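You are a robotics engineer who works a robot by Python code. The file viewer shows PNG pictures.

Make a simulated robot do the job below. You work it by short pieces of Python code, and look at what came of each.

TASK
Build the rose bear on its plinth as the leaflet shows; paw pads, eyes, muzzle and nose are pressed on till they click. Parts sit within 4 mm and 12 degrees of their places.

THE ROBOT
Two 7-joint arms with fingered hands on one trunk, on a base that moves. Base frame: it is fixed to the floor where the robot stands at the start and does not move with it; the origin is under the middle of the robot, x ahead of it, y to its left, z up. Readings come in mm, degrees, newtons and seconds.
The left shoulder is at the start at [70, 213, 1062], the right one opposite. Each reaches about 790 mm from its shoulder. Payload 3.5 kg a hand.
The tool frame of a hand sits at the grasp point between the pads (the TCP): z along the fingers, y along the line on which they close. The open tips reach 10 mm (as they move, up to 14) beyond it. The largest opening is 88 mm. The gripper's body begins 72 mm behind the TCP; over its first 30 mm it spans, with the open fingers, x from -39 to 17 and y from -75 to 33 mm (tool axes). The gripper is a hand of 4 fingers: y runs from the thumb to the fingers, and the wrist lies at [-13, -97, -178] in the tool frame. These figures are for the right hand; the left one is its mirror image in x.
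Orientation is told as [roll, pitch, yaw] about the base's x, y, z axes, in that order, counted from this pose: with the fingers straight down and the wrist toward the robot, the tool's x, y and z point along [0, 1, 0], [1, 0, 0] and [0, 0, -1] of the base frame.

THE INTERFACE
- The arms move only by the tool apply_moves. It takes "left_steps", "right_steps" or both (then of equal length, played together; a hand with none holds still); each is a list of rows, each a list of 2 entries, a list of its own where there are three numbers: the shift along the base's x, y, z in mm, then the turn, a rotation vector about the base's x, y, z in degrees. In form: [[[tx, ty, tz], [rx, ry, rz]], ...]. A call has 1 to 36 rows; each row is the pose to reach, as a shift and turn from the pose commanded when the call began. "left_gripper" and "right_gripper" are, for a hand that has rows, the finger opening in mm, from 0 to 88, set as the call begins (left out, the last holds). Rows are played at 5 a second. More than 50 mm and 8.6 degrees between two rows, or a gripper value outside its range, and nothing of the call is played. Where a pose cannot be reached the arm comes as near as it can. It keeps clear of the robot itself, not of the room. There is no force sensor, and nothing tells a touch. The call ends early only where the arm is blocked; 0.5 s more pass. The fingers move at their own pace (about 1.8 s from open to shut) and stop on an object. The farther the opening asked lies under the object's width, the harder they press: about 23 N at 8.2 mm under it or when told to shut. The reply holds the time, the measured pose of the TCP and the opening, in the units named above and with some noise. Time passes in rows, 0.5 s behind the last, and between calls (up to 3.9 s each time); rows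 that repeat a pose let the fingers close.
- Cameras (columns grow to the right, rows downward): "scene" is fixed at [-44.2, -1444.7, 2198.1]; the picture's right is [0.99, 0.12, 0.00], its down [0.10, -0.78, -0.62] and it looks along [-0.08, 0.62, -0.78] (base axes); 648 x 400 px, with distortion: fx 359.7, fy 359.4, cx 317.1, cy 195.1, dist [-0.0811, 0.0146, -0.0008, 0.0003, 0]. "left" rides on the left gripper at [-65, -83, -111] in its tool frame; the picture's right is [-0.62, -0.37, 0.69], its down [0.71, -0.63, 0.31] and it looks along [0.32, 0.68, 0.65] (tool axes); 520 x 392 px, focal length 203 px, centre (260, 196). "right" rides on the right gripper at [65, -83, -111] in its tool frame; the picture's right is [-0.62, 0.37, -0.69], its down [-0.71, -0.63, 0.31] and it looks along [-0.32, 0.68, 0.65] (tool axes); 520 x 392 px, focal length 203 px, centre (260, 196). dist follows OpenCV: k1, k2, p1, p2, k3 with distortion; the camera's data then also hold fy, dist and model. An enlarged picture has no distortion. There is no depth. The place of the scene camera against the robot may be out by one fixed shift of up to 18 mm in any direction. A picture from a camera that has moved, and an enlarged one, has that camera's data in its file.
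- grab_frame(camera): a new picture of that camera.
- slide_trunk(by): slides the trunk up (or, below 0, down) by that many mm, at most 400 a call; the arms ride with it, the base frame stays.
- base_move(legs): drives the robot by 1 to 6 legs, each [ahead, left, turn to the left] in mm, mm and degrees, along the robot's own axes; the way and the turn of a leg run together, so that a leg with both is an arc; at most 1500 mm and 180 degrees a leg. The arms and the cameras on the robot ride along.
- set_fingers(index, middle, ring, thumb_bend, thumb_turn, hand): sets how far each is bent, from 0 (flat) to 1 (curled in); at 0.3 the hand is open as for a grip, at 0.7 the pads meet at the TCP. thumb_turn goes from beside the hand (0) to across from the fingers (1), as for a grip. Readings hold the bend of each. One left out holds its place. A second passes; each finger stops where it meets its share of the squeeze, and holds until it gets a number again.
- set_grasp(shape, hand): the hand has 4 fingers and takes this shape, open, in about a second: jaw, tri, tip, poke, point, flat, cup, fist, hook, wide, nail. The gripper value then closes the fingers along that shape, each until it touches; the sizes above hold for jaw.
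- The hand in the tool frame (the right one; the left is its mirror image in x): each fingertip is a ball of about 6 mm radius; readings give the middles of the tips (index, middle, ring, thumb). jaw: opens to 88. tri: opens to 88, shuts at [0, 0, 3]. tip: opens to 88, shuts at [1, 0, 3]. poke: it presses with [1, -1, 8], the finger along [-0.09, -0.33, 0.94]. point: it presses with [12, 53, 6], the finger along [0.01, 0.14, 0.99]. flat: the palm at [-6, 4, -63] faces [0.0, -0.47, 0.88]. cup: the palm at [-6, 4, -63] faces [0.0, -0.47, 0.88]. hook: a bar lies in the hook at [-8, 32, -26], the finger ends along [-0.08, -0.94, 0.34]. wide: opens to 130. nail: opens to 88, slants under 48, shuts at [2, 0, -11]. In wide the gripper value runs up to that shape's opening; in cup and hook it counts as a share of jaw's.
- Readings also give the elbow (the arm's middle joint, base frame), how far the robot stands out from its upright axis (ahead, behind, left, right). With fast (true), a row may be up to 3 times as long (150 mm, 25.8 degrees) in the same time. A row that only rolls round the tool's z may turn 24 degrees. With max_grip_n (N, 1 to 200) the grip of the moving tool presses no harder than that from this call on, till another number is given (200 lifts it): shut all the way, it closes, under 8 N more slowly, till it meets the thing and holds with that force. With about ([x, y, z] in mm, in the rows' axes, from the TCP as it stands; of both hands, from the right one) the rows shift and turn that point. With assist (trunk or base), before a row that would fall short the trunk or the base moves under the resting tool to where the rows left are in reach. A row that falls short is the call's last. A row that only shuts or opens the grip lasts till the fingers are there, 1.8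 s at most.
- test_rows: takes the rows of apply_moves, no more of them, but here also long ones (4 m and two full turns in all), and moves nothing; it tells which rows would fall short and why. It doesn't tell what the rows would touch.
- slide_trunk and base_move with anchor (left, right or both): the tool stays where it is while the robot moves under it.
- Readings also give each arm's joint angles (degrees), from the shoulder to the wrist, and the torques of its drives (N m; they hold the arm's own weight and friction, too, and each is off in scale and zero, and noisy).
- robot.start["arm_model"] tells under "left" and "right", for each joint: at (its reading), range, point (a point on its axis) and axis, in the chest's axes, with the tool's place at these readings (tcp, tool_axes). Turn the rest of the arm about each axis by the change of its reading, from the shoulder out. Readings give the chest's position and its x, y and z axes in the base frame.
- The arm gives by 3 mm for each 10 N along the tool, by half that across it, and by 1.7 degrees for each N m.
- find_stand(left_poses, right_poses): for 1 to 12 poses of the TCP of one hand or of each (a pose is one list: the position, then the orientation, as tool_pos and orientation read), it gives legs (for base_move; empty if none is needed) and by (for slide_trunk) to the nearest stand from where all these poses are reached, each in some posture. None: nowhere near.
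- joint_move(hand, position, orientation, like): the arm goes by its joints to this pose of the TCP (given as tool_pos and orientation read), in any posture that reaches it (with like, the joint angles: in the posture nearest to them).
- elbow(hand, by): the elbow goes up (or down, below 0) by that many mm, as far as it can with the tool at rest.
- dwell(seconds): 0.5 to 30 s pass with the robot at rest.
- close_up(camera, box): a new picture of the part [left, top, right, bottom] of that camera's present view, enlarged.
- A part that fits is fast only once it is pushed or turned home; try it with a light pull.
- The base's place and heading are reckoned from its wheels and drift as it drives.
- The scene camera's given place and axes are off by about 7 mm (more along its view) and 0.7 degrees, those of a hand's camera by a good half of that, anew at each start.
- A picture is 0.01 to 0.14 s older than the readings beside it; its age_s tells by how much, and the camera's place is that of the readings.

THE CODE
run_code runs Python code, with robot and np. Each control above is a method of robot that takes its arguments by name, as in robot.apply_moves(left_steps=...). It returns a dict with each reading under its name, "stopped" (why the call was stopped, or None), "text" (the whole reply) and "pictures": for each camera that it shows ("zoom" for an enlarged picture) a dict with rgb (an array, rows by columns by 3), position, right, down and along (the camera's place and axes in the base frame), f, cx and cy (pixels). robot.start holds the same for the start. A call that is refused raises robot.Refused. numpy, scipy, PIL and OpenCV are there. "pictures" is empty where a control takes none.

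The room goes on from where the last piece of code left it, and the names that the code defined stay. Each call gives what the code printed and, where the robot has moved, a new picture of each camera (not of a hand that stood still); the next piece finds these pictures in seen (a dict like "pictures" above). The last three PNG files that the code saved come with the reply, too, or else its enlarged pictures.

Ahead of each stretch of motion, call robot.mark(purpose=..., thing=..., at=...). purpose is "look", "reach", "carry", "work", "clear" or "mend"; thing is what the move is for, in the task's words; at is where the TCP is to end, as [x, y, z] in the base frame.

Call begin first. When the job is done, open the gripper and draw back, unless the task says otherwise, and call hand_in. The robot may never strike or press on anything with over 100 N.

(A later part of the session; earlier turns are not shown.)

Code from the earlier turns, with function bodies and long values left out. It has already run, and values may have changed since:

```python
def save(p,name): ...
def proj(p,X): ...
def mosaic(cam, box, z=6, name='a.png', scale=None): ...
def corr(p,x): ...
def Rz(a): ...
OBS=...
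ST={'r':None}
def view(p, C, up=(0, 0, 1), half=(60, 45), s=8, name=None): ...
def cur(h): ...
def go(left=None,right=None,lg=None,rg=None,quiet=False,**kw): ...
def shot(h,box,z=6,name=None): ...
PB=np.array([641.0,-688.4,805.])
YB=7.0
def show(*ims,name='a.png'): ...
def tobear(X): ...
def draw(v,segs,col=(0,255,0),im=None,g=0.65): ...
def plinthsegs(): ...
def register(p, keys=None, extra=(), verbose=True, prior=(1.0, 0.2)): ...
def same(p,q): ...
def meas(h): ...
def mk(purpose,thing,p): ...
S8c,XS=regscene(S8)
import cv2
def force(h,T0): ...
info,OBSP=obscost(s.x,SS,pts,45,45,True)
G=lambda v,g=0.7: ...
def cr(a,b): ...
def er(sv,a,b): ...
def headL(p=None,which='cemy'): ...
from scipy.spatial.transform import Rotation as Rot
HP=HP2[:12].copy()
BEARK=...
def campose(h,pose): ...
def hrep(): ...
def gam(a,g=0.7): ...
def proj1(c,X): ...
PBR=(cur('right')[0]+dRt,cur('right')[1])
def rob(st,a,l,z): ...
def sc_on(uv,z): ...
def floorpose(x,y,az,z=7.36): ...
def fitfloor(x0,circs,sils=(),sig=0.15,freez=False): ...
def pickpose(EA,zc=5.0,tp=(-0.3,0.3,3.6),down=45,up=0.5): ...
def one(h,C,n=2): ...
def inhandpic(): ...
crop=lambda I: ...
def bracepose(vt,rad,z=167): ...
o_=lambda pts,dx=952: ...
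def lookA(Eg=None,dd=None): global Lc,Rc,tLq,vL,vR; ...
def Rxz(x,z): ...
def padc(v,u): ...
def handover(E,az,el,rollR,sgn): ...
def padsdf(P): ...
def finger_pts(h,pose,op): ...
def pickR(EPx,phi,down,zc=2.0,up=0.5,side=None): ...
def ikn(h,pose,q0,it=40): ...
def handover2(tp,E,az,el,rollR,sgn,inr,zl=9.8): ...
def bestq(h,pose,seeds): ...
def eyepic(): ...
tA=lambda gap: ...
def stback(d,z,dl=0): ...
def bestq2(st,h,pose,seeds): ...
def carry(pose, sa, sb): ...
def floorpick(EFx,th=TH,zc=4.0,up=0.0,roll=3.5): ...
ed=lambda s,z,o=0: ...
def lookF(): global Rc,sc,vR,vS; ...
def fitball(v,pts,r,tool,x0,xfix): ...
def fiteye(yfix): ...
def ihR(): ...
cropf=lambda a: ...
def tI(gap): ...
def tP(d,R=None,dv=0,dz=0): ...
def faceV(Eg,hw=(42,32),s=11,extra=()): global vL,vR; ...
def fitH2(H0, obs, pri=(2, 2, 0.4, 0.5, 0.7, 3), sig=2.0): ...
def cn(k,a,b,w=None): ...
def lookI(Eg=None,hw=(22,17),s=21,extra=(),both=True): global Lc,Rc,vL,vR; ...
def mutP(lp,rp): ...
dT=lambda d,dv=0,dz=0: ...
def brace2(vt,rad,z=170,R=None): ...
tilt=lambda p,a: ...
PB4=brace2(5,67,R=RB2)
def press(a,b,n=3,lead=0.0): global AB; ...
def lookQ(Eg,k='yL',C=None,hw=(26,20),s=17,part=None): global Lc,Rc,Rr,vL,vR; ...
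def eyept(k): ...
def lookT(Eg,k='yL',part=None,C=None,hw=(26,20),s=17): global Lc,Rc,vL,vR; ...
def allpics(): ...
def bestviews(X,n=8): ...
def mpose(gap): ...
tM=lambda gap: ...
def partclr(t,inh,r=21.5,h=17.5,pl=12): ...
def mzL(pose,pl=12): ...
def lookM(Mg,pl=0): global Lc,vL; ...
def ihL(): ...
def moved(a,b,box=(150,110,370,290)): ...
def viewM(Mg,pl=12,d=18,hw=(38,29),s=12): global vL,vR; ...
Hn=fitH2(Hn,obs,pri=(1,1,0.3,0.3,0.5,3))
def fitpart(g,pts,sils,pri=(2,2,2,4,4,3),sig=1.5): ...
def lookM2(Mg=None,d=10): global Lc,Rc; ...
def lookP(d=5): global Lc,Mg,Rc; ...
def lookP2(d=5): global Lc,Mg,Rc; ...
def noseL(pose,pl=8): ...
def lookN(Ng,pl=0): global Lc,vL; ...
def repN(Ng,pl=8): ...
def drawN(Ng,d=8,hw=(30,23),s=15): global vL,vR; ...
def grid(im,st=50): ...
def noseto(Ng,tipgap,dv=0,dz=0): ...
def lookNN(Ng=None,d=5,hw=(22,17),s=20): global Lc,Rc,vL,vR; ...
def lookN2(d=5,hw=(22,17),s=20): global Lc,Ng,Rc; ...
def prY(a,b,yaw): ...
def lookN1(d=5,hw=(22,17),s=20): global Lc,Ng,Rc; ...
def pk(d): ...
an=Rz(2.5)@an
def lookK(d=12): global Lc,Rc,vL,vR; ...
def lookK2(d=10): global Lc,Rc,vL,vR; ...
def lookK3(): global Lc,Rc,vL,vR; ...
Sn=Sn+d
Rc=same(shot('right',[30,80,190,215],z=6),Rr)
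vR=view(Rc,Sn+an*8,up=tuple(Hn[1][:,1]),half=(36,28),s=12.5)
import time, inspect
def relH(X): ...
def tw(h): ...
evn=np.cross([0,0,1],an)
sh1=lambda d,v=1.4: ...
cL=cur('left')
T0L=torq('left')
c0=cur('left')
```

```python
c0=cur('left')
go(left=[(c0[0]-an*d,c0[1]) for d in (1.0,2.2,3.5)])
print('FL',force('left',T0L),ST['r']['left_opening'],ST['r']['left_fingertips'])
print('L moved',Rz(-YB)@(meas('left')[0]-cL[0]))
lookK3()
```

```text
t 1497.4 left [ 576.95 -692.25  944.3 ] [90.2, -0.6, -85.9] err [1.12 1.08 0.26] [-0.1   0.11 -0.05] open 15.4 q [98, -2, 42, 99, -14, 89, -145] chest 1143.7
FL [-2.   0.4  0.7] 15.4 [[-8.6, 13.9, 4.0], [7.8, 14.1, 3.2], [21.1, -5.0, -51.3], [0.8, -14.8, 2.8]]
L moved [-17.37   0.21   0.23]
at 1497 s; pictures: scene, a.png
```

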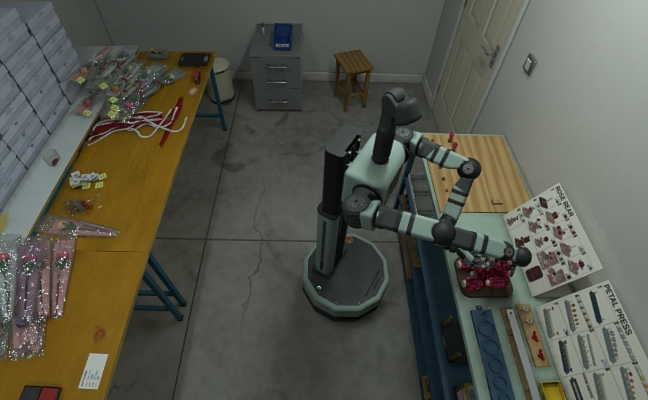

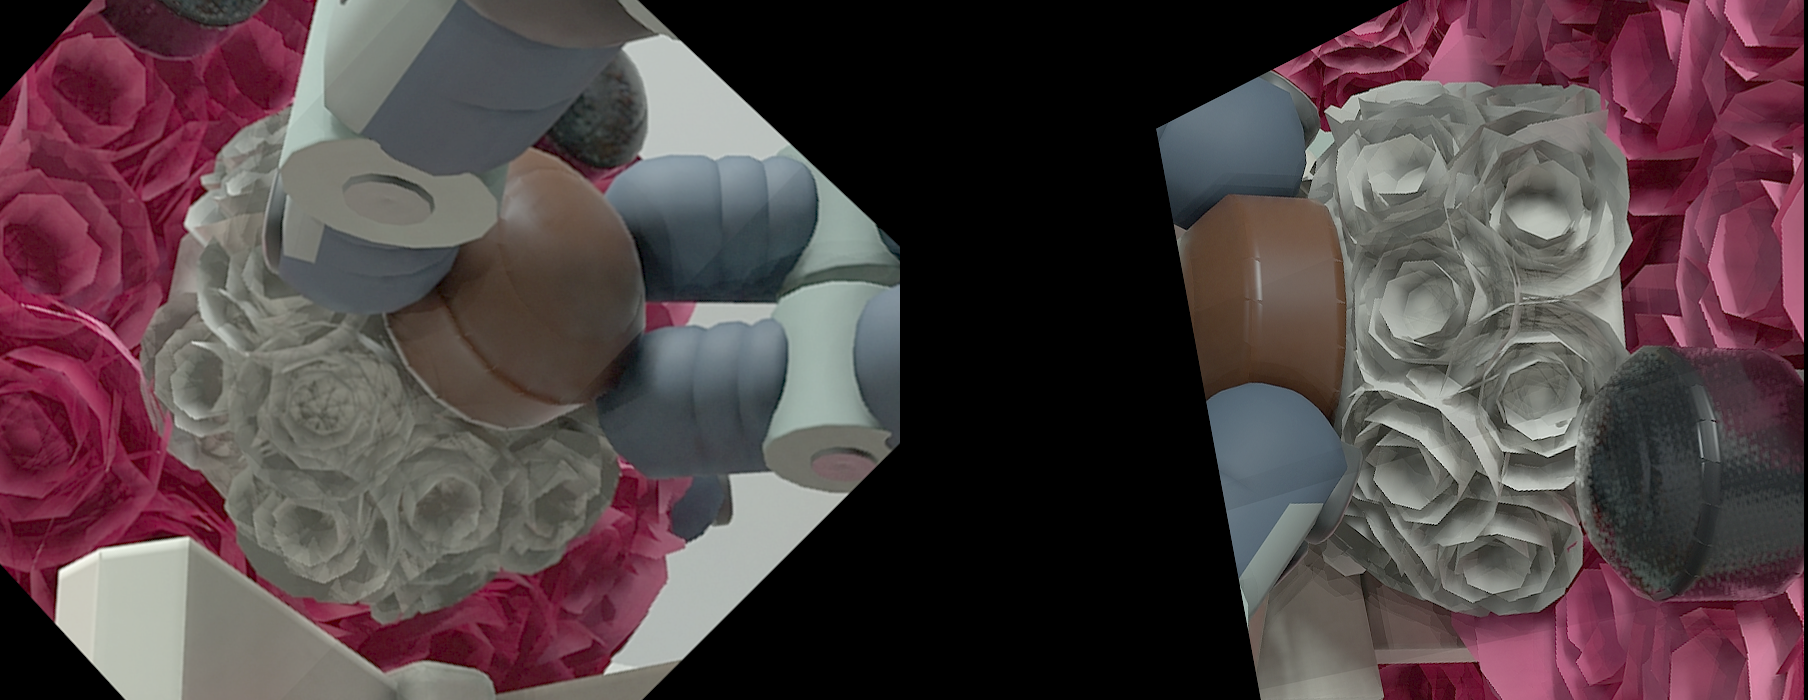

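```python
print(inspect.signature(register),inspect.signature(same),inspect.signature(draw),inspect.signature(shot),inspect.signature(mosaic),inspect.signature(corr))
Rr2=register(shot('right',[225,40,390,392],z=3))
Rt=same(shot('right',[225,70,311,250],z=6),Rr2)
hrep()
Ht=(Hn[0]+Rz(YB)@np.array([-3,0,0]),Hn[1]@Rz(4))
print(Rt['rgb'].shape)
im=draw(dict(Rt,rgb=G(Rt,0.7)),headL_w:=[(Ht[0]+Ht[1]@a,Ht[0]+Ht[1]@b) for a,b in headL(which='ce')])
show(im)
```

```text
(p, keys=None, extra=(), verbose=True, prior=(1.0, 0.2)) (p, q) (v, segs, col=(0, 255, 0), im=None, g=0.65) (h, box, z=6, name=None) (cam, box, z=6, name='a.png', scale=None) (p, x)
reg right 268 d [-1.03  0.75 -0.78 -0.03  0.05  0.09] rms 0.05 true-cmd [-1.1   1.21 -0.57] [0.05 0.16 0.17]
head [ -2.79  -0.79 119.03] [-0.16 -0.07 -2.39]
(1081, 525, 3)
at 1497 s; pictures: a.png
```

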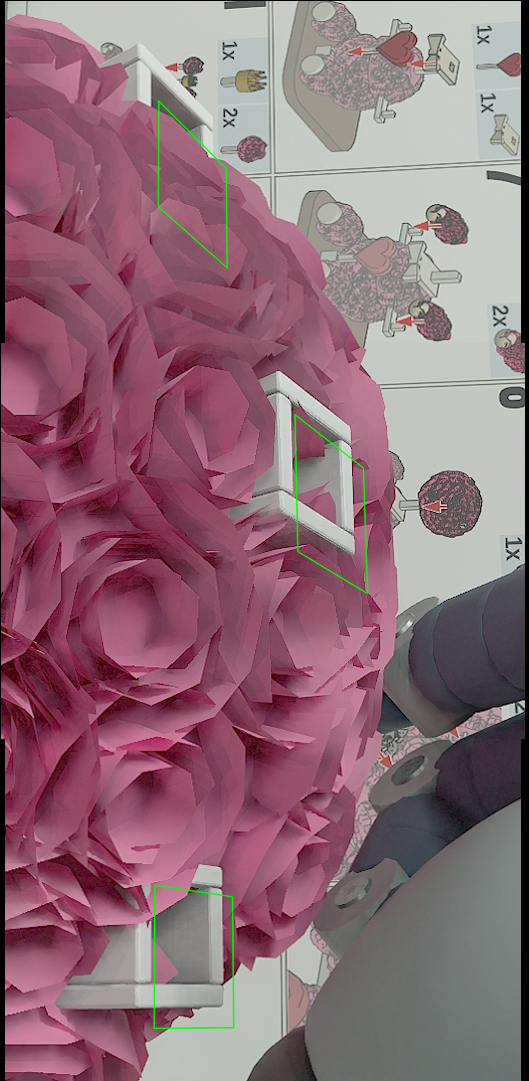

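```python
Rt=same(shot('right',[225,70,311,250],z=6),Rr2)
def topS(Hd,k):
    c={'c':(0,0,HP[0]),'eL':(0,HP[2],HP[3]),'eR':(0,-HP[2],HP[3])}[k]; return Hd[0]+Hd[1]@np.array(c,float)
def topL(Hd,k,inner=None):
    S=topS(Hd,k); h=HP[1] if k=='c' else HP[4]; out=[]
    for w in ([h] if inner is None else [h,inner]):
        c=[S+Hd[1]@np.array([a*w,b*w,0]) for a,b in((1,1),(1,-1),(-1,-1),(-1,1))]; out+=[(c[i],c[(i+1)%4]) for i in range(4)]
    return out
print(cr(1,1)(HP),er(1,1,1)(HP))
Ht=(Hn[0]+Rz(YB)@np.array([-4,3,0]),Hn[1]@Rz(4))
VS={k:view(Rt,topS(Ht,k),half=(13,13),s=23) for k in ('eL','c','eR')}
show(*[grid(draw(VS[k],topL(Ht,k),g=0.9)) for k in VS])
for k in VS: print(k,np.round([proj1(VS[k],s[0]) for s in topL(Ht,k)]).tolist())
```

```text
(np.float64(6.285346718194694), np.float64(6.285346718194694), np.float64(90.32178305018279)) (np.float64(6.037380631795615), np.float64(45.4339852393012), np.float64(75.16760129832616))
eL [[297.0, 214.0], [495.0, 298.0], [301.0, 394.0], [103.0, 300.0]]
c [[244.0, 219.0], [491.0, 274.0], [362.0, 390.0], [99.0, 325.0]]
eR [[180.0, 215.0], [445.0, 229.0], [430.0, 392.0], [141.0, 375.0]]
at 1497 s; pictures: a.png
```

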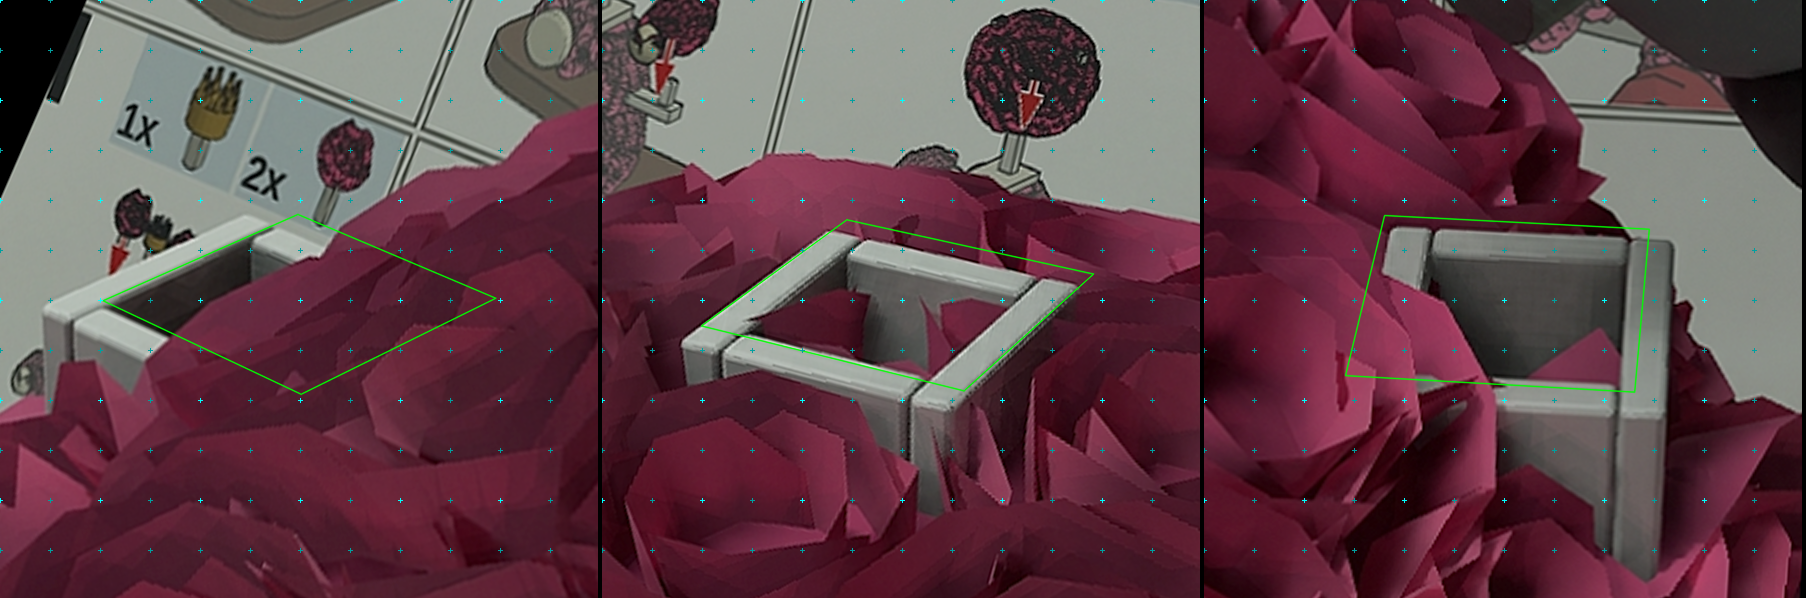

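```python
def topC(Hd,k,a,b):
    h=HP[1] if k=='c' else HP[4]; return topS(Hd,k)+Hd[1]@np.array([a*h,b*h,0])
ob=[('eL',1,1,(248,212)),('eL',-1,1,(41,309)),('c',1,1,(231,227)),('c',1,-1,(482,283)),('c',-1,-1,(348,411)),('c',-1,1,(78,345)),('eR',1,1,(187,224)),('eR',1,-1,(470,240)),('eR',-1,-1,(463,417))]
H2=fitH2(Ht,[(VS[k],topC(Ht,k,a,b),uv) for k,a,b,uv in ob],pri=(4,4,0.5,1.0,1.0,4))
print('head',np.round(tobear(H2[0]),2),np.round(Rot.from_matrix(Rz(YB).T@H2[1]).as_euler('xyz',degrees=True),2))
print('muzzle front',tobear(H2[0]+H2[1]@np.array([-58.5,0,28])),tobear(Sn))
Sc=corr(mosaic('scene',[440,235,530,310],z=6,name=None),XS)
Rp=same(shot('right',[0,230,200,330],z=5),Rr2)
Lr=register(shot('left',[330,250,520,392],z=3))
Lp=same(shot('left',[300,0,520,330],z=4),Lr)
sg=plinthsegs()
show(draw(Sc,sg,g=0.6),draw(Rp,sg,g=0.5)); show(draw(Lp,sg,g=0.5),name='b.png')
```

```text
[-1.47 -0.6   1.45  0.57 -1.53  1.15] [-2  1  5  1 -6 -3  1 -2  5  1 -1 -1  9  4 -1  1 -1 -1]
head [ -8.26   1.6  120.48] [ 0.35 -1.61  2.76]
muzzle front [-67.44  -1.42 146.82] [-64.13  -1.76 146.21]
reg left 37 d [ 0.35  0.68 -0.84  0.19  0.01  0.14] rms 0.11 true-cmd [ 0.67  1.46 -0.7 ] [0.13 0.09 0.05]
at 1497 s; pictures: a.png, b.png
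```

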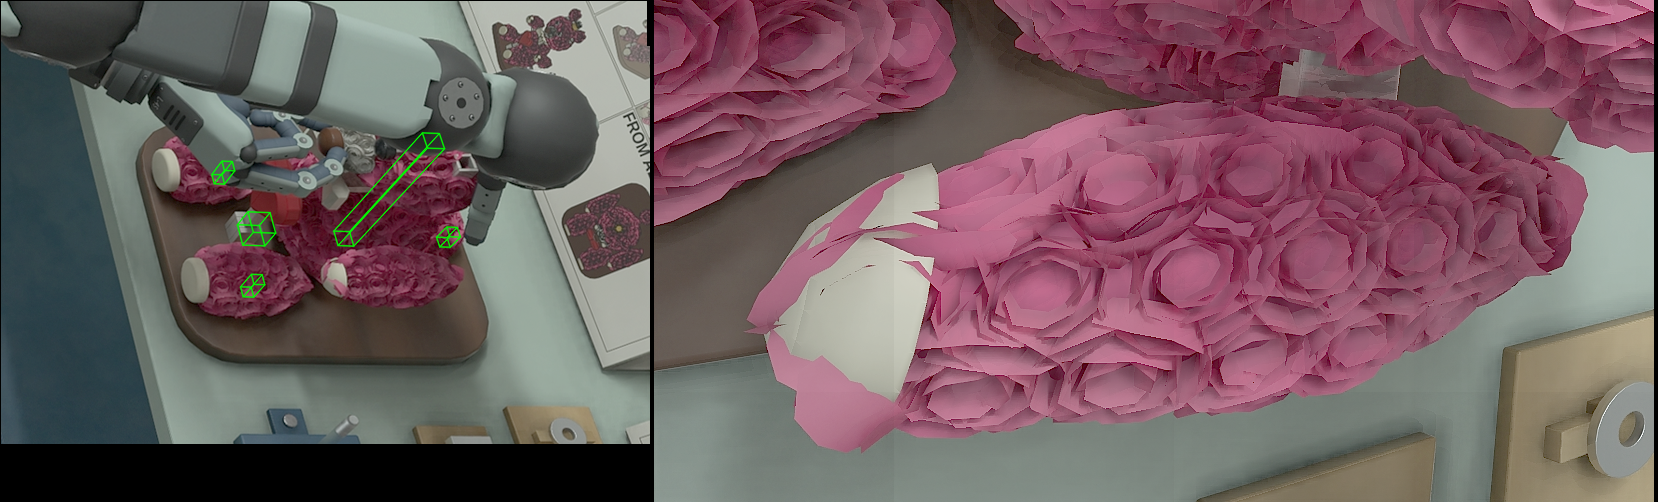

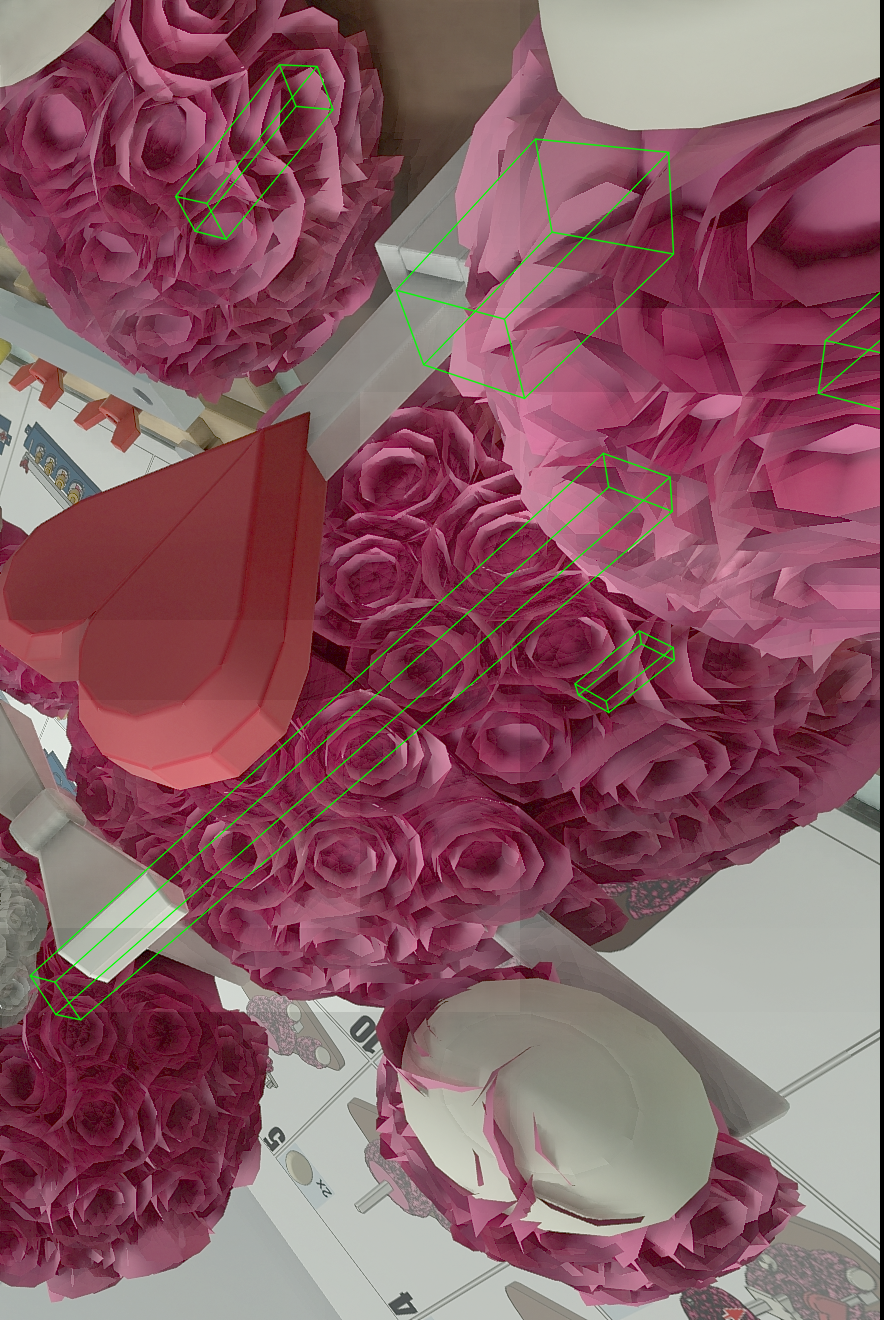

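```python
def topimg(p,u0,u1,v0,v1,z,s=5):
    us=np.arange(u0,u1,1/s); vs=np.arange(v0,v1,1/s)
    U,V=np.meshgrid(us,vs[::-1]); X=PB+np.stack([U,V,np.full_like(U,z)],-1)@Rz(YB).T
    uv=proj(p,X.reshape(-1,3)).reshape(U.shape+(2,)).astype(np.float32)
    return cv2.remap(p['rgb'],uv[...,0],uv[...,1],cv2.INTER_CUBIC)
Sc=corr(mosaic('scene',[440,235,530,310],z=6,name=None),XS)
t1=topimg(Sc,-150,110,-130,110,-16.5,s=4)
Rp=same(shot('right',[0,150,230,330],z=3),Rr2)
t2=topimg(Rp,-130,90,-130,-30,-2,s=4)
show(grid(np.asarray(gam(t1,0.6)),40),grid(np.asarray(gam(t2,0.5)),40))
```

```text
at 1497 s; pictures: a.png
```

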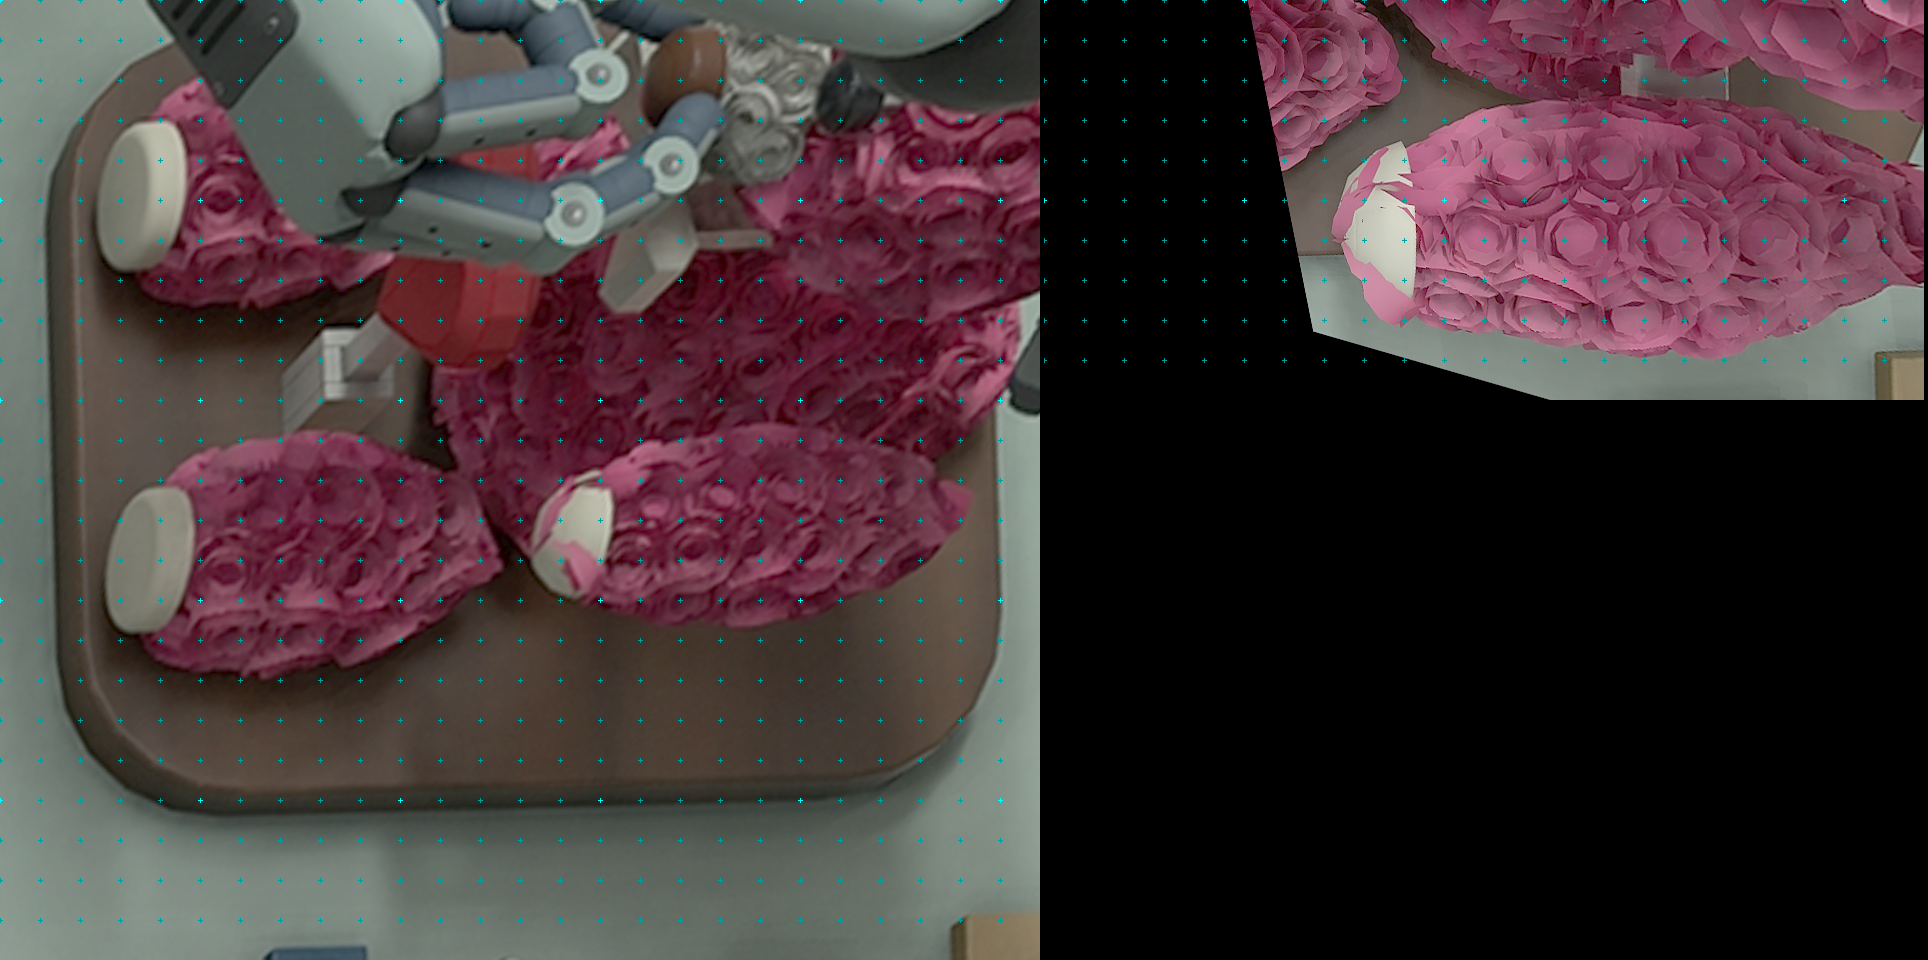

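```python
c0=cur('left')
mk('work','muzzle',c0[0]-an*4.5)
go(left=[(c0[0]-an*d+evn*0.18*d,c0[1]) for d in (1.4,3.0,4.5)])
print('FL',force('left',T0L),ST['r']['left_opening'],ST['r']['left_fingertips'])
print('L moved',Rz(-YB)@(meas('left')[0]-cL[0]))
lookK3()
```

```text
t 1498.5 left [ 570.58 -694.26  944.3 ] [90.2, -0.5, -85.9] err [-0.68 -1.21  0.26] [-0.    0.12 -0.05] open 14.0 q [98, -2, 42, 100, -14, 90, -145] chest 1143.7
FL [-0.5  0.5  0.2] 14.0 [[-6.8, 10.3, 2.4], [7.9, 11.8, 2.8], [20.7, -3.9, -52.2], [0.1, -10.7, 2.1]]
L moved [-23.9   -1.2    0.23]
at 1498 s; pictures: scene, left, a.png
```

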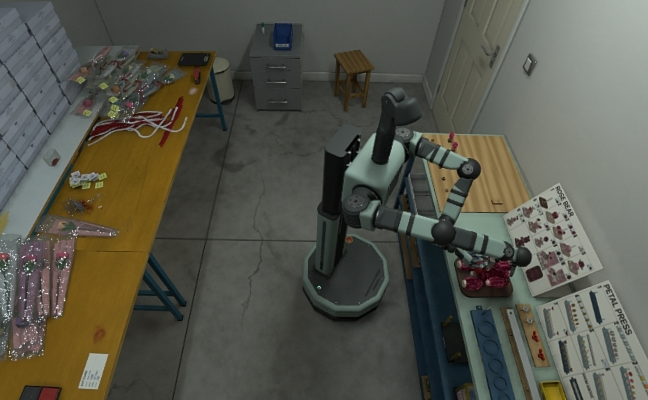

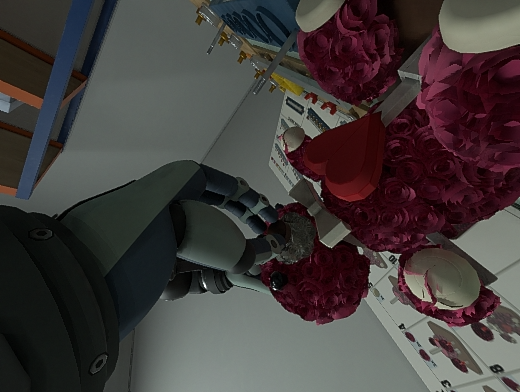

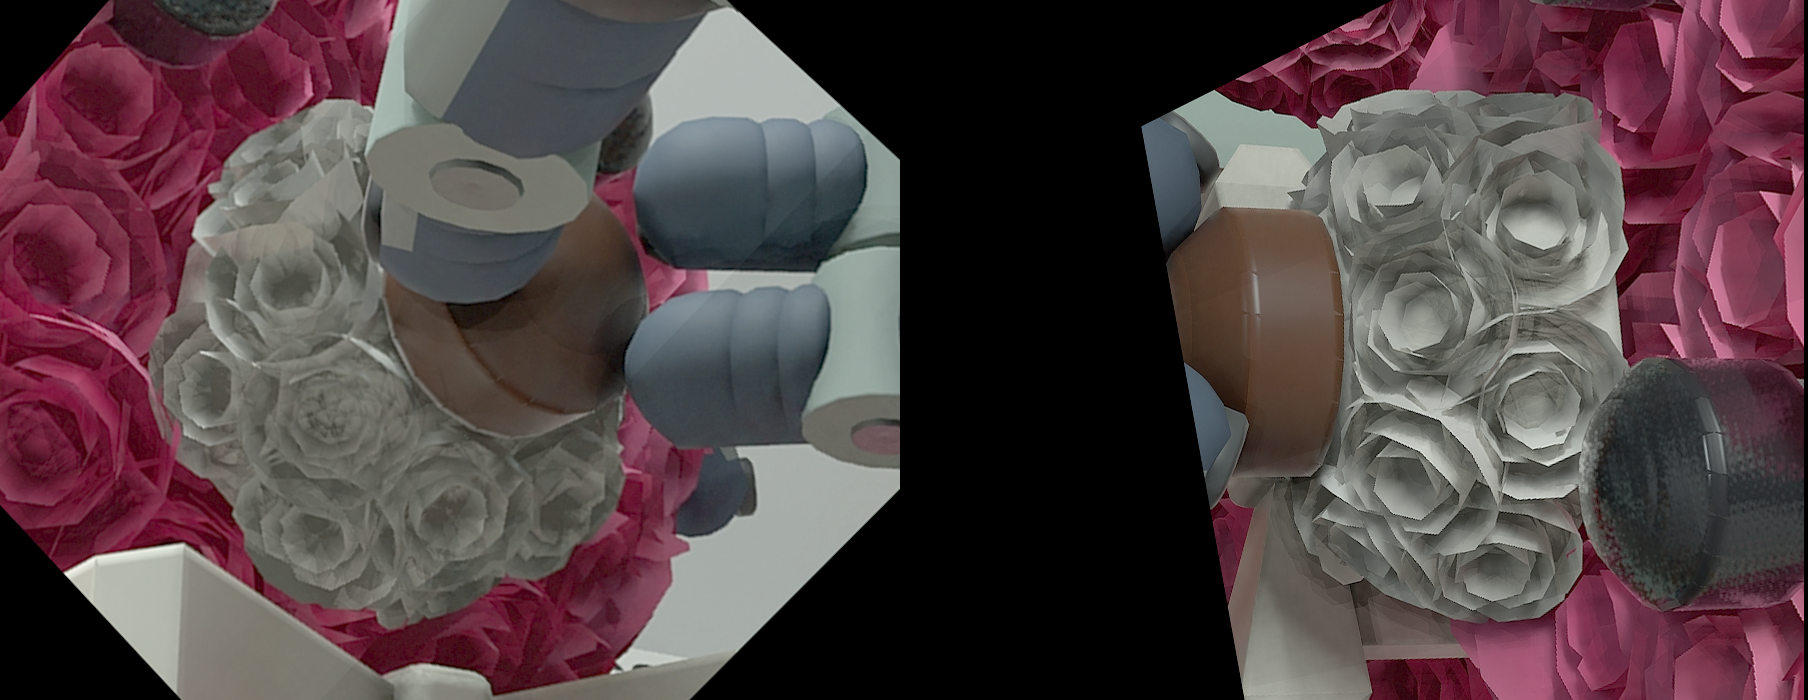

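```python
print(BEARK)
for k in ('crown','ear1','ear2','board','head','earsL','muzzleH','mholder','leaflet'): print(k,OBS[k])
for nm,X in (('crown',np.array([599,-145,820.])),('ear1',np.array([563,145,835.])),('ear2',np.array([575,73,835.]))):
    print(nm,[(a,b,c,d) for a,b,c,d,_ in bestviews(X,10)])
Lf=shot('right',[225,60,400,275],z=5)
show(np.ascontiguousarray(np.rot90(G(Lf,0.8),1)))
S2=corr(mosaic('scene',[415,120,500,200],z=6,name=None),XS); save(S2,'b.png')
```

```text
['plinth', 'post', 'hsock', 'belly', 'legR', 'legL', 'tail', 'pad1', 'pad2', 'chest', 'bar', 'pegL', 'pegR', 'heart', 'collar', 'bow', 'armR', 'armL', 'head', 'earsL', 'earsR']
crown ('cyl', (599, -145), 13, 785.5, 834)
ear1 ('box', (563, 145, 820), (11, 19, 36), 8)
ear2 ('box', (574, 72, 820), (11, 19, 36), 8)
board ('box', (683, -52, 782.5), (250, 280, 3), 7.81542663297875)
head ('ell', array([ 654.5 , -684.77,  959.48]), (49, 56, 47), np.float64(5.323240366508528))
earsL ('box', array([ 649.3 , -645.43,  987.14]), (6, 6, 4.6), np.float64(5.323240366508528))
muzzleH ('ell', array([ 605.87, -687.79,  943.44]), (14, 20, 20), np.float64(5.323240366508528))
mholder ('cyl', (502, -143), 10, 785.5, 800)
leaflet ('box', array([ 903.53, -773.02,  919.94]), (450, 152, 3), array([[ 0.12, -0.49,  0.87],
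       [-0.99, -0.06,  0.11],
       [ 0.  , -0.87, -0.49]]))
crown [(np.float64(6.1), 'LB4', 80, -112), (np.float64(5.6), 'hv2[0]', 1, 77), (np.float64(4.9), 'LB3', 60, -28), (np.float64(4.9), 'LB3r', 61, -27), (np.float64(4.7), 'vA4', 33, 81), (np.float64(4.6), 'Lq', 34, -53), (np.float64(4.6), 'LAfull', 24, -72), (np.float64(4.6), 'LH2', 28, 81), (np.float64(4.6), 'LH3', 28, 81), (np.float64(4.3), 'LH4', 33, 81)]
ear1 [(np.float64(17.9), 'LA1', 56, 84), (np.float64(5.1), 'Lboard1', 28, 42), (np.float64(4.6), 'L28w', 25, 82), (np.float64(4.3), 'L21w', 27, 165), (np.float64(3.8), 'L26w', 35, 83), (np.float64(3.1), 'Lpre', 24, 24), (np.float64(2.5), 'L0', 59, 58), (np.float64(2.5), 'L0s', 59, 57), (np.float64(2.5), 'L0m', 59, 55), (np.float64(1.0), 'b[4]', 7, 85)]
ear2 [(np.float64(19.5), 'LA1', 78, -20), (np.float64(11.3), 'LAfull', 56, -31), (np.float64(9.4), 'LA', 56, -31), (np.float64(8.1), 'vh3', 0, 81), (np.float64(7.7), 'LB5', 46, 16), (np.float64(6.2), 'Lboard2', 24, 23), (np.float64(5.8), 'L28w', 34, 74), (np.float64(5.6), 'Lboard1', 31, 23), (np.float64(4.7), 'L26w', 45, 75), (np.float64(3.0), 'LH', 22, 88)]
at 1498 s; pictures: a.png, b.png
```

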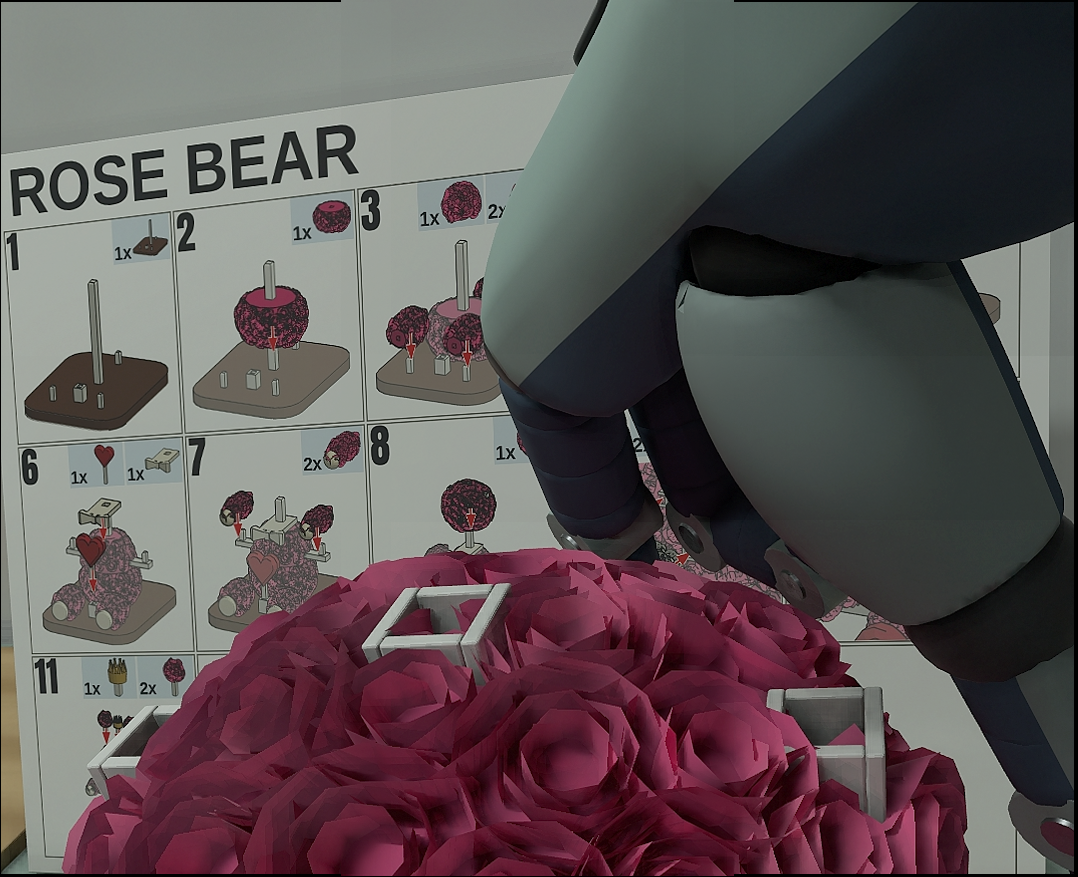

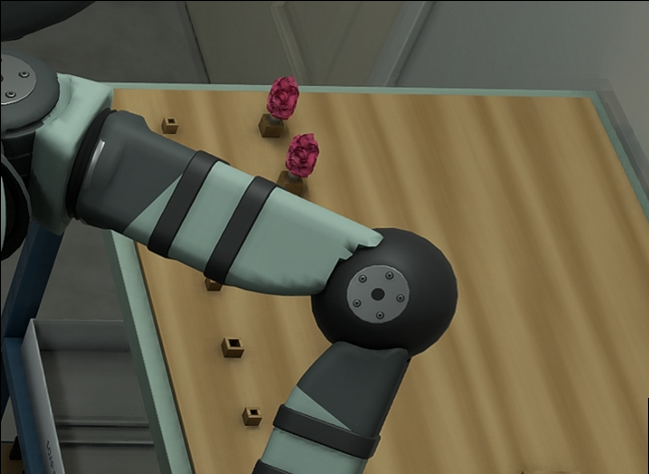

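```python
XC=np.array([599,-145,812.])
bv=bestviews(XC,14)
print([(a,b,c,d) for a,b,c,d,_ in bv])
ims=[G(view(p,XC,up=(0,0,1) if el<70 else (1,0,0),half=(28,34),s=7),0.7) for a,b,el,az,p in bv[:10]]
show(np.vstack([np.hstack(ims[:5]),np.hstack(ims[5:10])]))
out=[]
for X in (np.array([563,145,825.]),np.array([575,73,825.])):
    bv=bestviews(X,5); print([(a,b,c,d) for a,b,c,d,_ in bv])
    out.append(np.hstack([G(view(p,X,up=(0,0,1) if el<70 else (1,0,0),half=(32,42),s=6),0.7) for a,b,el,az,p in bv[:5]]))
show(np.vstack(out),name='b.png')
```

```text
[(np.float64(5.9), 'LB4', 80, -112), (np.float64(5.6), 'hv2[0]', 1, 77), (np.float64(4.8), 'LB3', 61, -28), (np.float64(4.8), 'LB3r', 61, -27), (np.float64(4.6), 'vA4', 34, 81), (np.float64(4.6), 'LAfull', 25, -72), (np.float64(4.5), 'Lq', 36, -53), (np.float64(4.5), 'LH2', 30, 81), (np.float64(4.5), 'LH3', 30, 81), (np.float64(4.2), 'LH4', 34, 81), (np.float64(4.0), 'vA', 41, 81), (np.float64(4.0), 'LB6', 29, -53), (np.float64(3.9), 'LH', 41, 81), (np.float64(3.8), 'vA2', 30, 81)]
too large (952, 1964, 3) scaled by 0.9928716904276986
[(np.float64(16.7), 'LA1', 58, 84), (np.float64(4.9), 'Lboard1', 30, 42), (np.float64(4.4), 'L28w', 27, 82), (np.float64(4.2), 'L21w', 28, 165), (np.float64(3.7), 'L26w', 36, 83)]
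[(np.float64(18.0), 'LA1', 79, -20), (np.float64(10.8), 'LAfull', 59, -31), (np.float64(10.1), 'LB6', 43, 18), (np.float64(9.0), 'LA', 59, -31), (np.float64(8.1), 'vh3', 1, 81)]
at 1498 s; pictures: a.png, b.png
```

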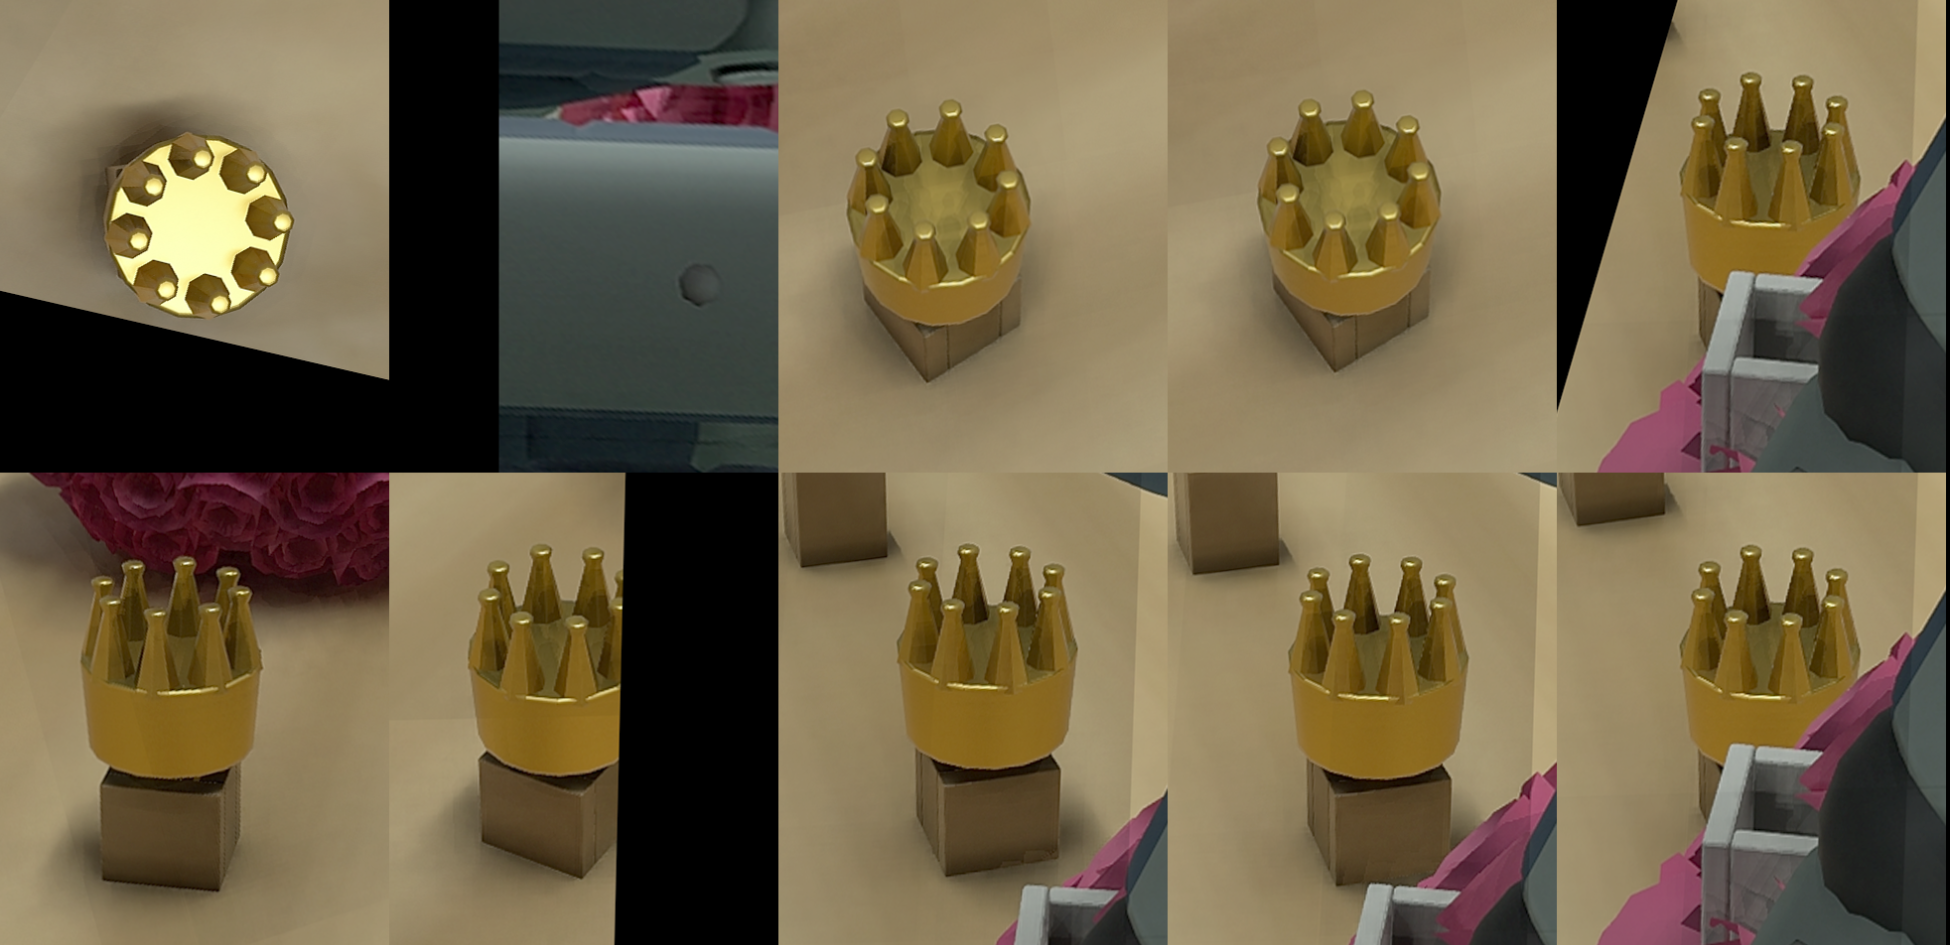

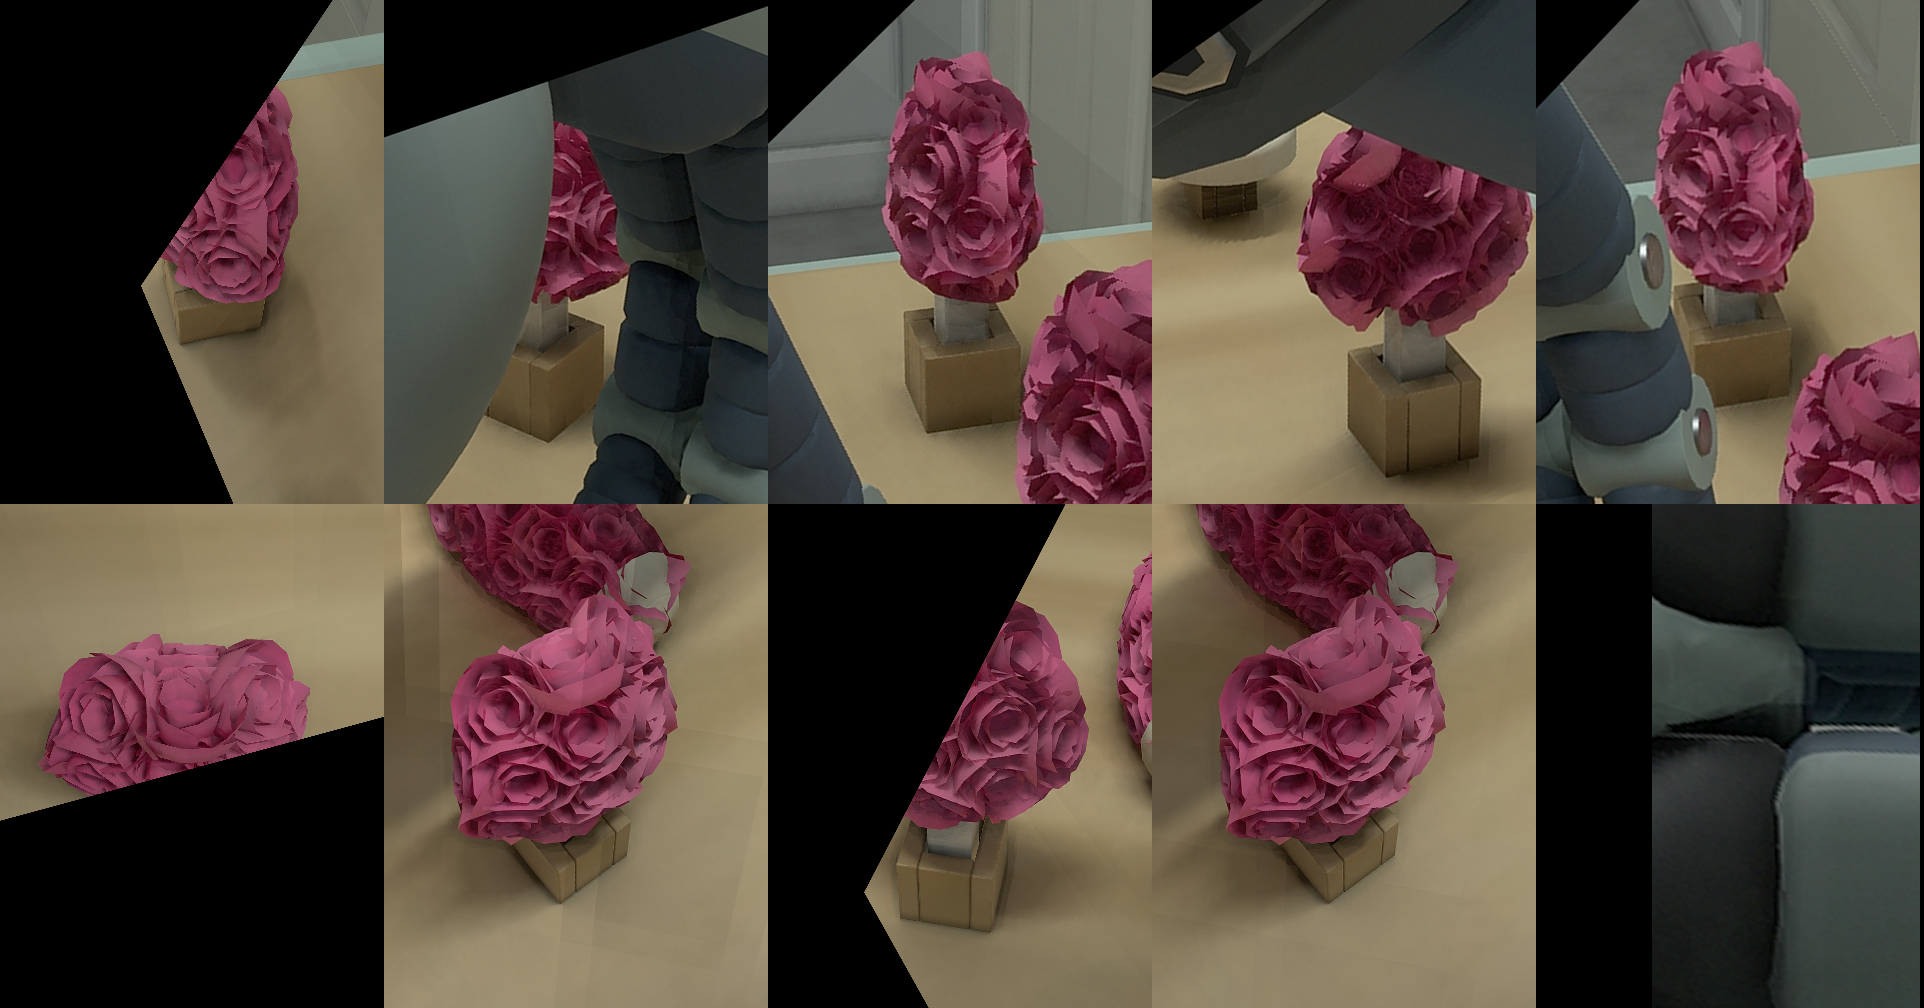

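```python
print('OBSP',tobear(OBSP[0]),np.round(Rz(-YB)@OBSP[1],2)); 
for nm,p in (('OBSP',OBSP),('now',cur('right'))):
    c=campose('right',p); print(nm,'cam',np.round(tobear(c['position'])),np.round(Rz(-YB)@c['along'],2))
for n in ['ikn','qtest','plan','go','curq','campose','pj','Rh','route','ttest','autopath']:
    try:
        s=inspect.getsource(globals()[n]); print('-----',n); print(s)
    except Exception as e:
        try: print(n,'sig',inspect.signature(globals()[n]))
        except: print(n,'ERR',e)
print(robot.start['arm_model']['left'] if False else [j['range'] for j in robot.start['arm_model']['left']['joints']] if 'joints' in robot.start['arm_model']['left'] else robot.start['arm_model']['left'].keys())
print('PBR',tobear(PBR[0]),'PB4',tobear(PB4[0]),'cur',tobear(cur('right')[0]))
```

```text
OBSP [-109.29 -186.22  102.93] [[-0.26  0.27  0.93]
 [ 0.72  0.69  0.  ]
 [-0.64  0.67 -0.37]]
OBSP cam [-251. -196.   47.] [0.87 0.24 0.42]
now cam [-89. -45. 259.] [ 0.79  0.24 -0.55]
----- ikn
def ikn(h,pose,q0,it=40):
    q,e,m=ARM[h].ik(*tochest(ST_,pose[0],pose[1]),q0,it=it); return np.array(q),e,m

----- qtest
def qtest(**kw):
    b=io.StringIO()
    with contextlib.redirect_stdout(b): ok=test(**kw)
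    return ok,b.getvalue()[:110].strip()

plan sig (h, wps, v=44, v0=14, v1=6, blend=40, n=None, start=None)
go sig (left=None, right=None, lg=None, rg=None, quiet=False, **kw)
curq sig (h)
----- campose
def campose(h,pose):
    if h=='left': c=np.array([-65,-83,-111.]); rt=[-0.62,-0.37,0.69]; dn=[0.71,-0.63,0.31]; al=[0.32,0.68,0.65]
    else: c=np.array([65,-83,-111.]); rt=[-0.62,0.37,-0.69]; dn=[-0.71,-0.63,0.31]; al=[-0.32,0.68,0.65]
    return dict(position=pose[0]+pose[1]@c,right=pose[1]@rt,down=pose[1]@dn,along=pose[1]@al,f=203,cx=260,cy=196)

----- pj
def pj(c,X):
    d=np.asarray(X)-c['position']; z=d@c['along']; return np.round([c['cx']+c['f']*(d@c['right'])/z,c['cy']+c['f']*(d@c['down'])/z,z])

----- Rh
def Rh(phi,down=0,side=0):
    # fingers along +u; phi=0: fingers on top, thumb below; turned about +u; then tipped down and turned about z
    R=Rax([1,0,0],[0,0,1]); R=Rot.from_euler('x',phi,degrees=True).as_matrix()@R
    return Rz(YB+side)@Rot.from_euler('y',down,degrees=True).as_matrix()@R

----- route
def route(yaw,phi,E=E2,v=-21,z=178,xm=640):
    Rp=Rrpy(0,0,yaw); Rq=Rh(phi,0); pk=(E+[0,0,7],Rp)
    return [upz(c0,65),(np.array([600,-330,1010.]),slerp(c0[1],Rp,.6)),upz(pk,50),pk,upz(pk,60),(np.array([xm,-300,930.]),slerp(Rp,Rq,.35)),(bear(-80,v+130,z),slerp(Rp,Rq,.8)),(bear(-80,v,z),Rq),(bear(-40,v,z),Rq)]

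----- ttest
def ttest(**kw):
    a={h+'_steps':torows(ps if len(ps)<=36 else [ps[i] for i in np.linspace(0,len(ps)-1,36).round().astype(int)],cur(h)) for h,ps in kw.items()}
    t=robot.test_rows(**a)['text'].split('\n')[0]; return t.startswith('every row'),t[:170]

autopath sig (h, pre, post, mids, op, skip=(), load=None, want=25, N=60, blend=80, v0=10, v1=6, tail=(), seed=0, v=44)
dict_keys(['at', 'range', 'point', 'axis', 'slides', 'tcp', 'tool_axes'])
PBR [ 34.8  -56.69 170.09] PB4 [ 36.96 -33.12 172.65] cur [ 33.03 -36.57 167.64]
at 1498 s; pictures: none, as the robot has not moved
```

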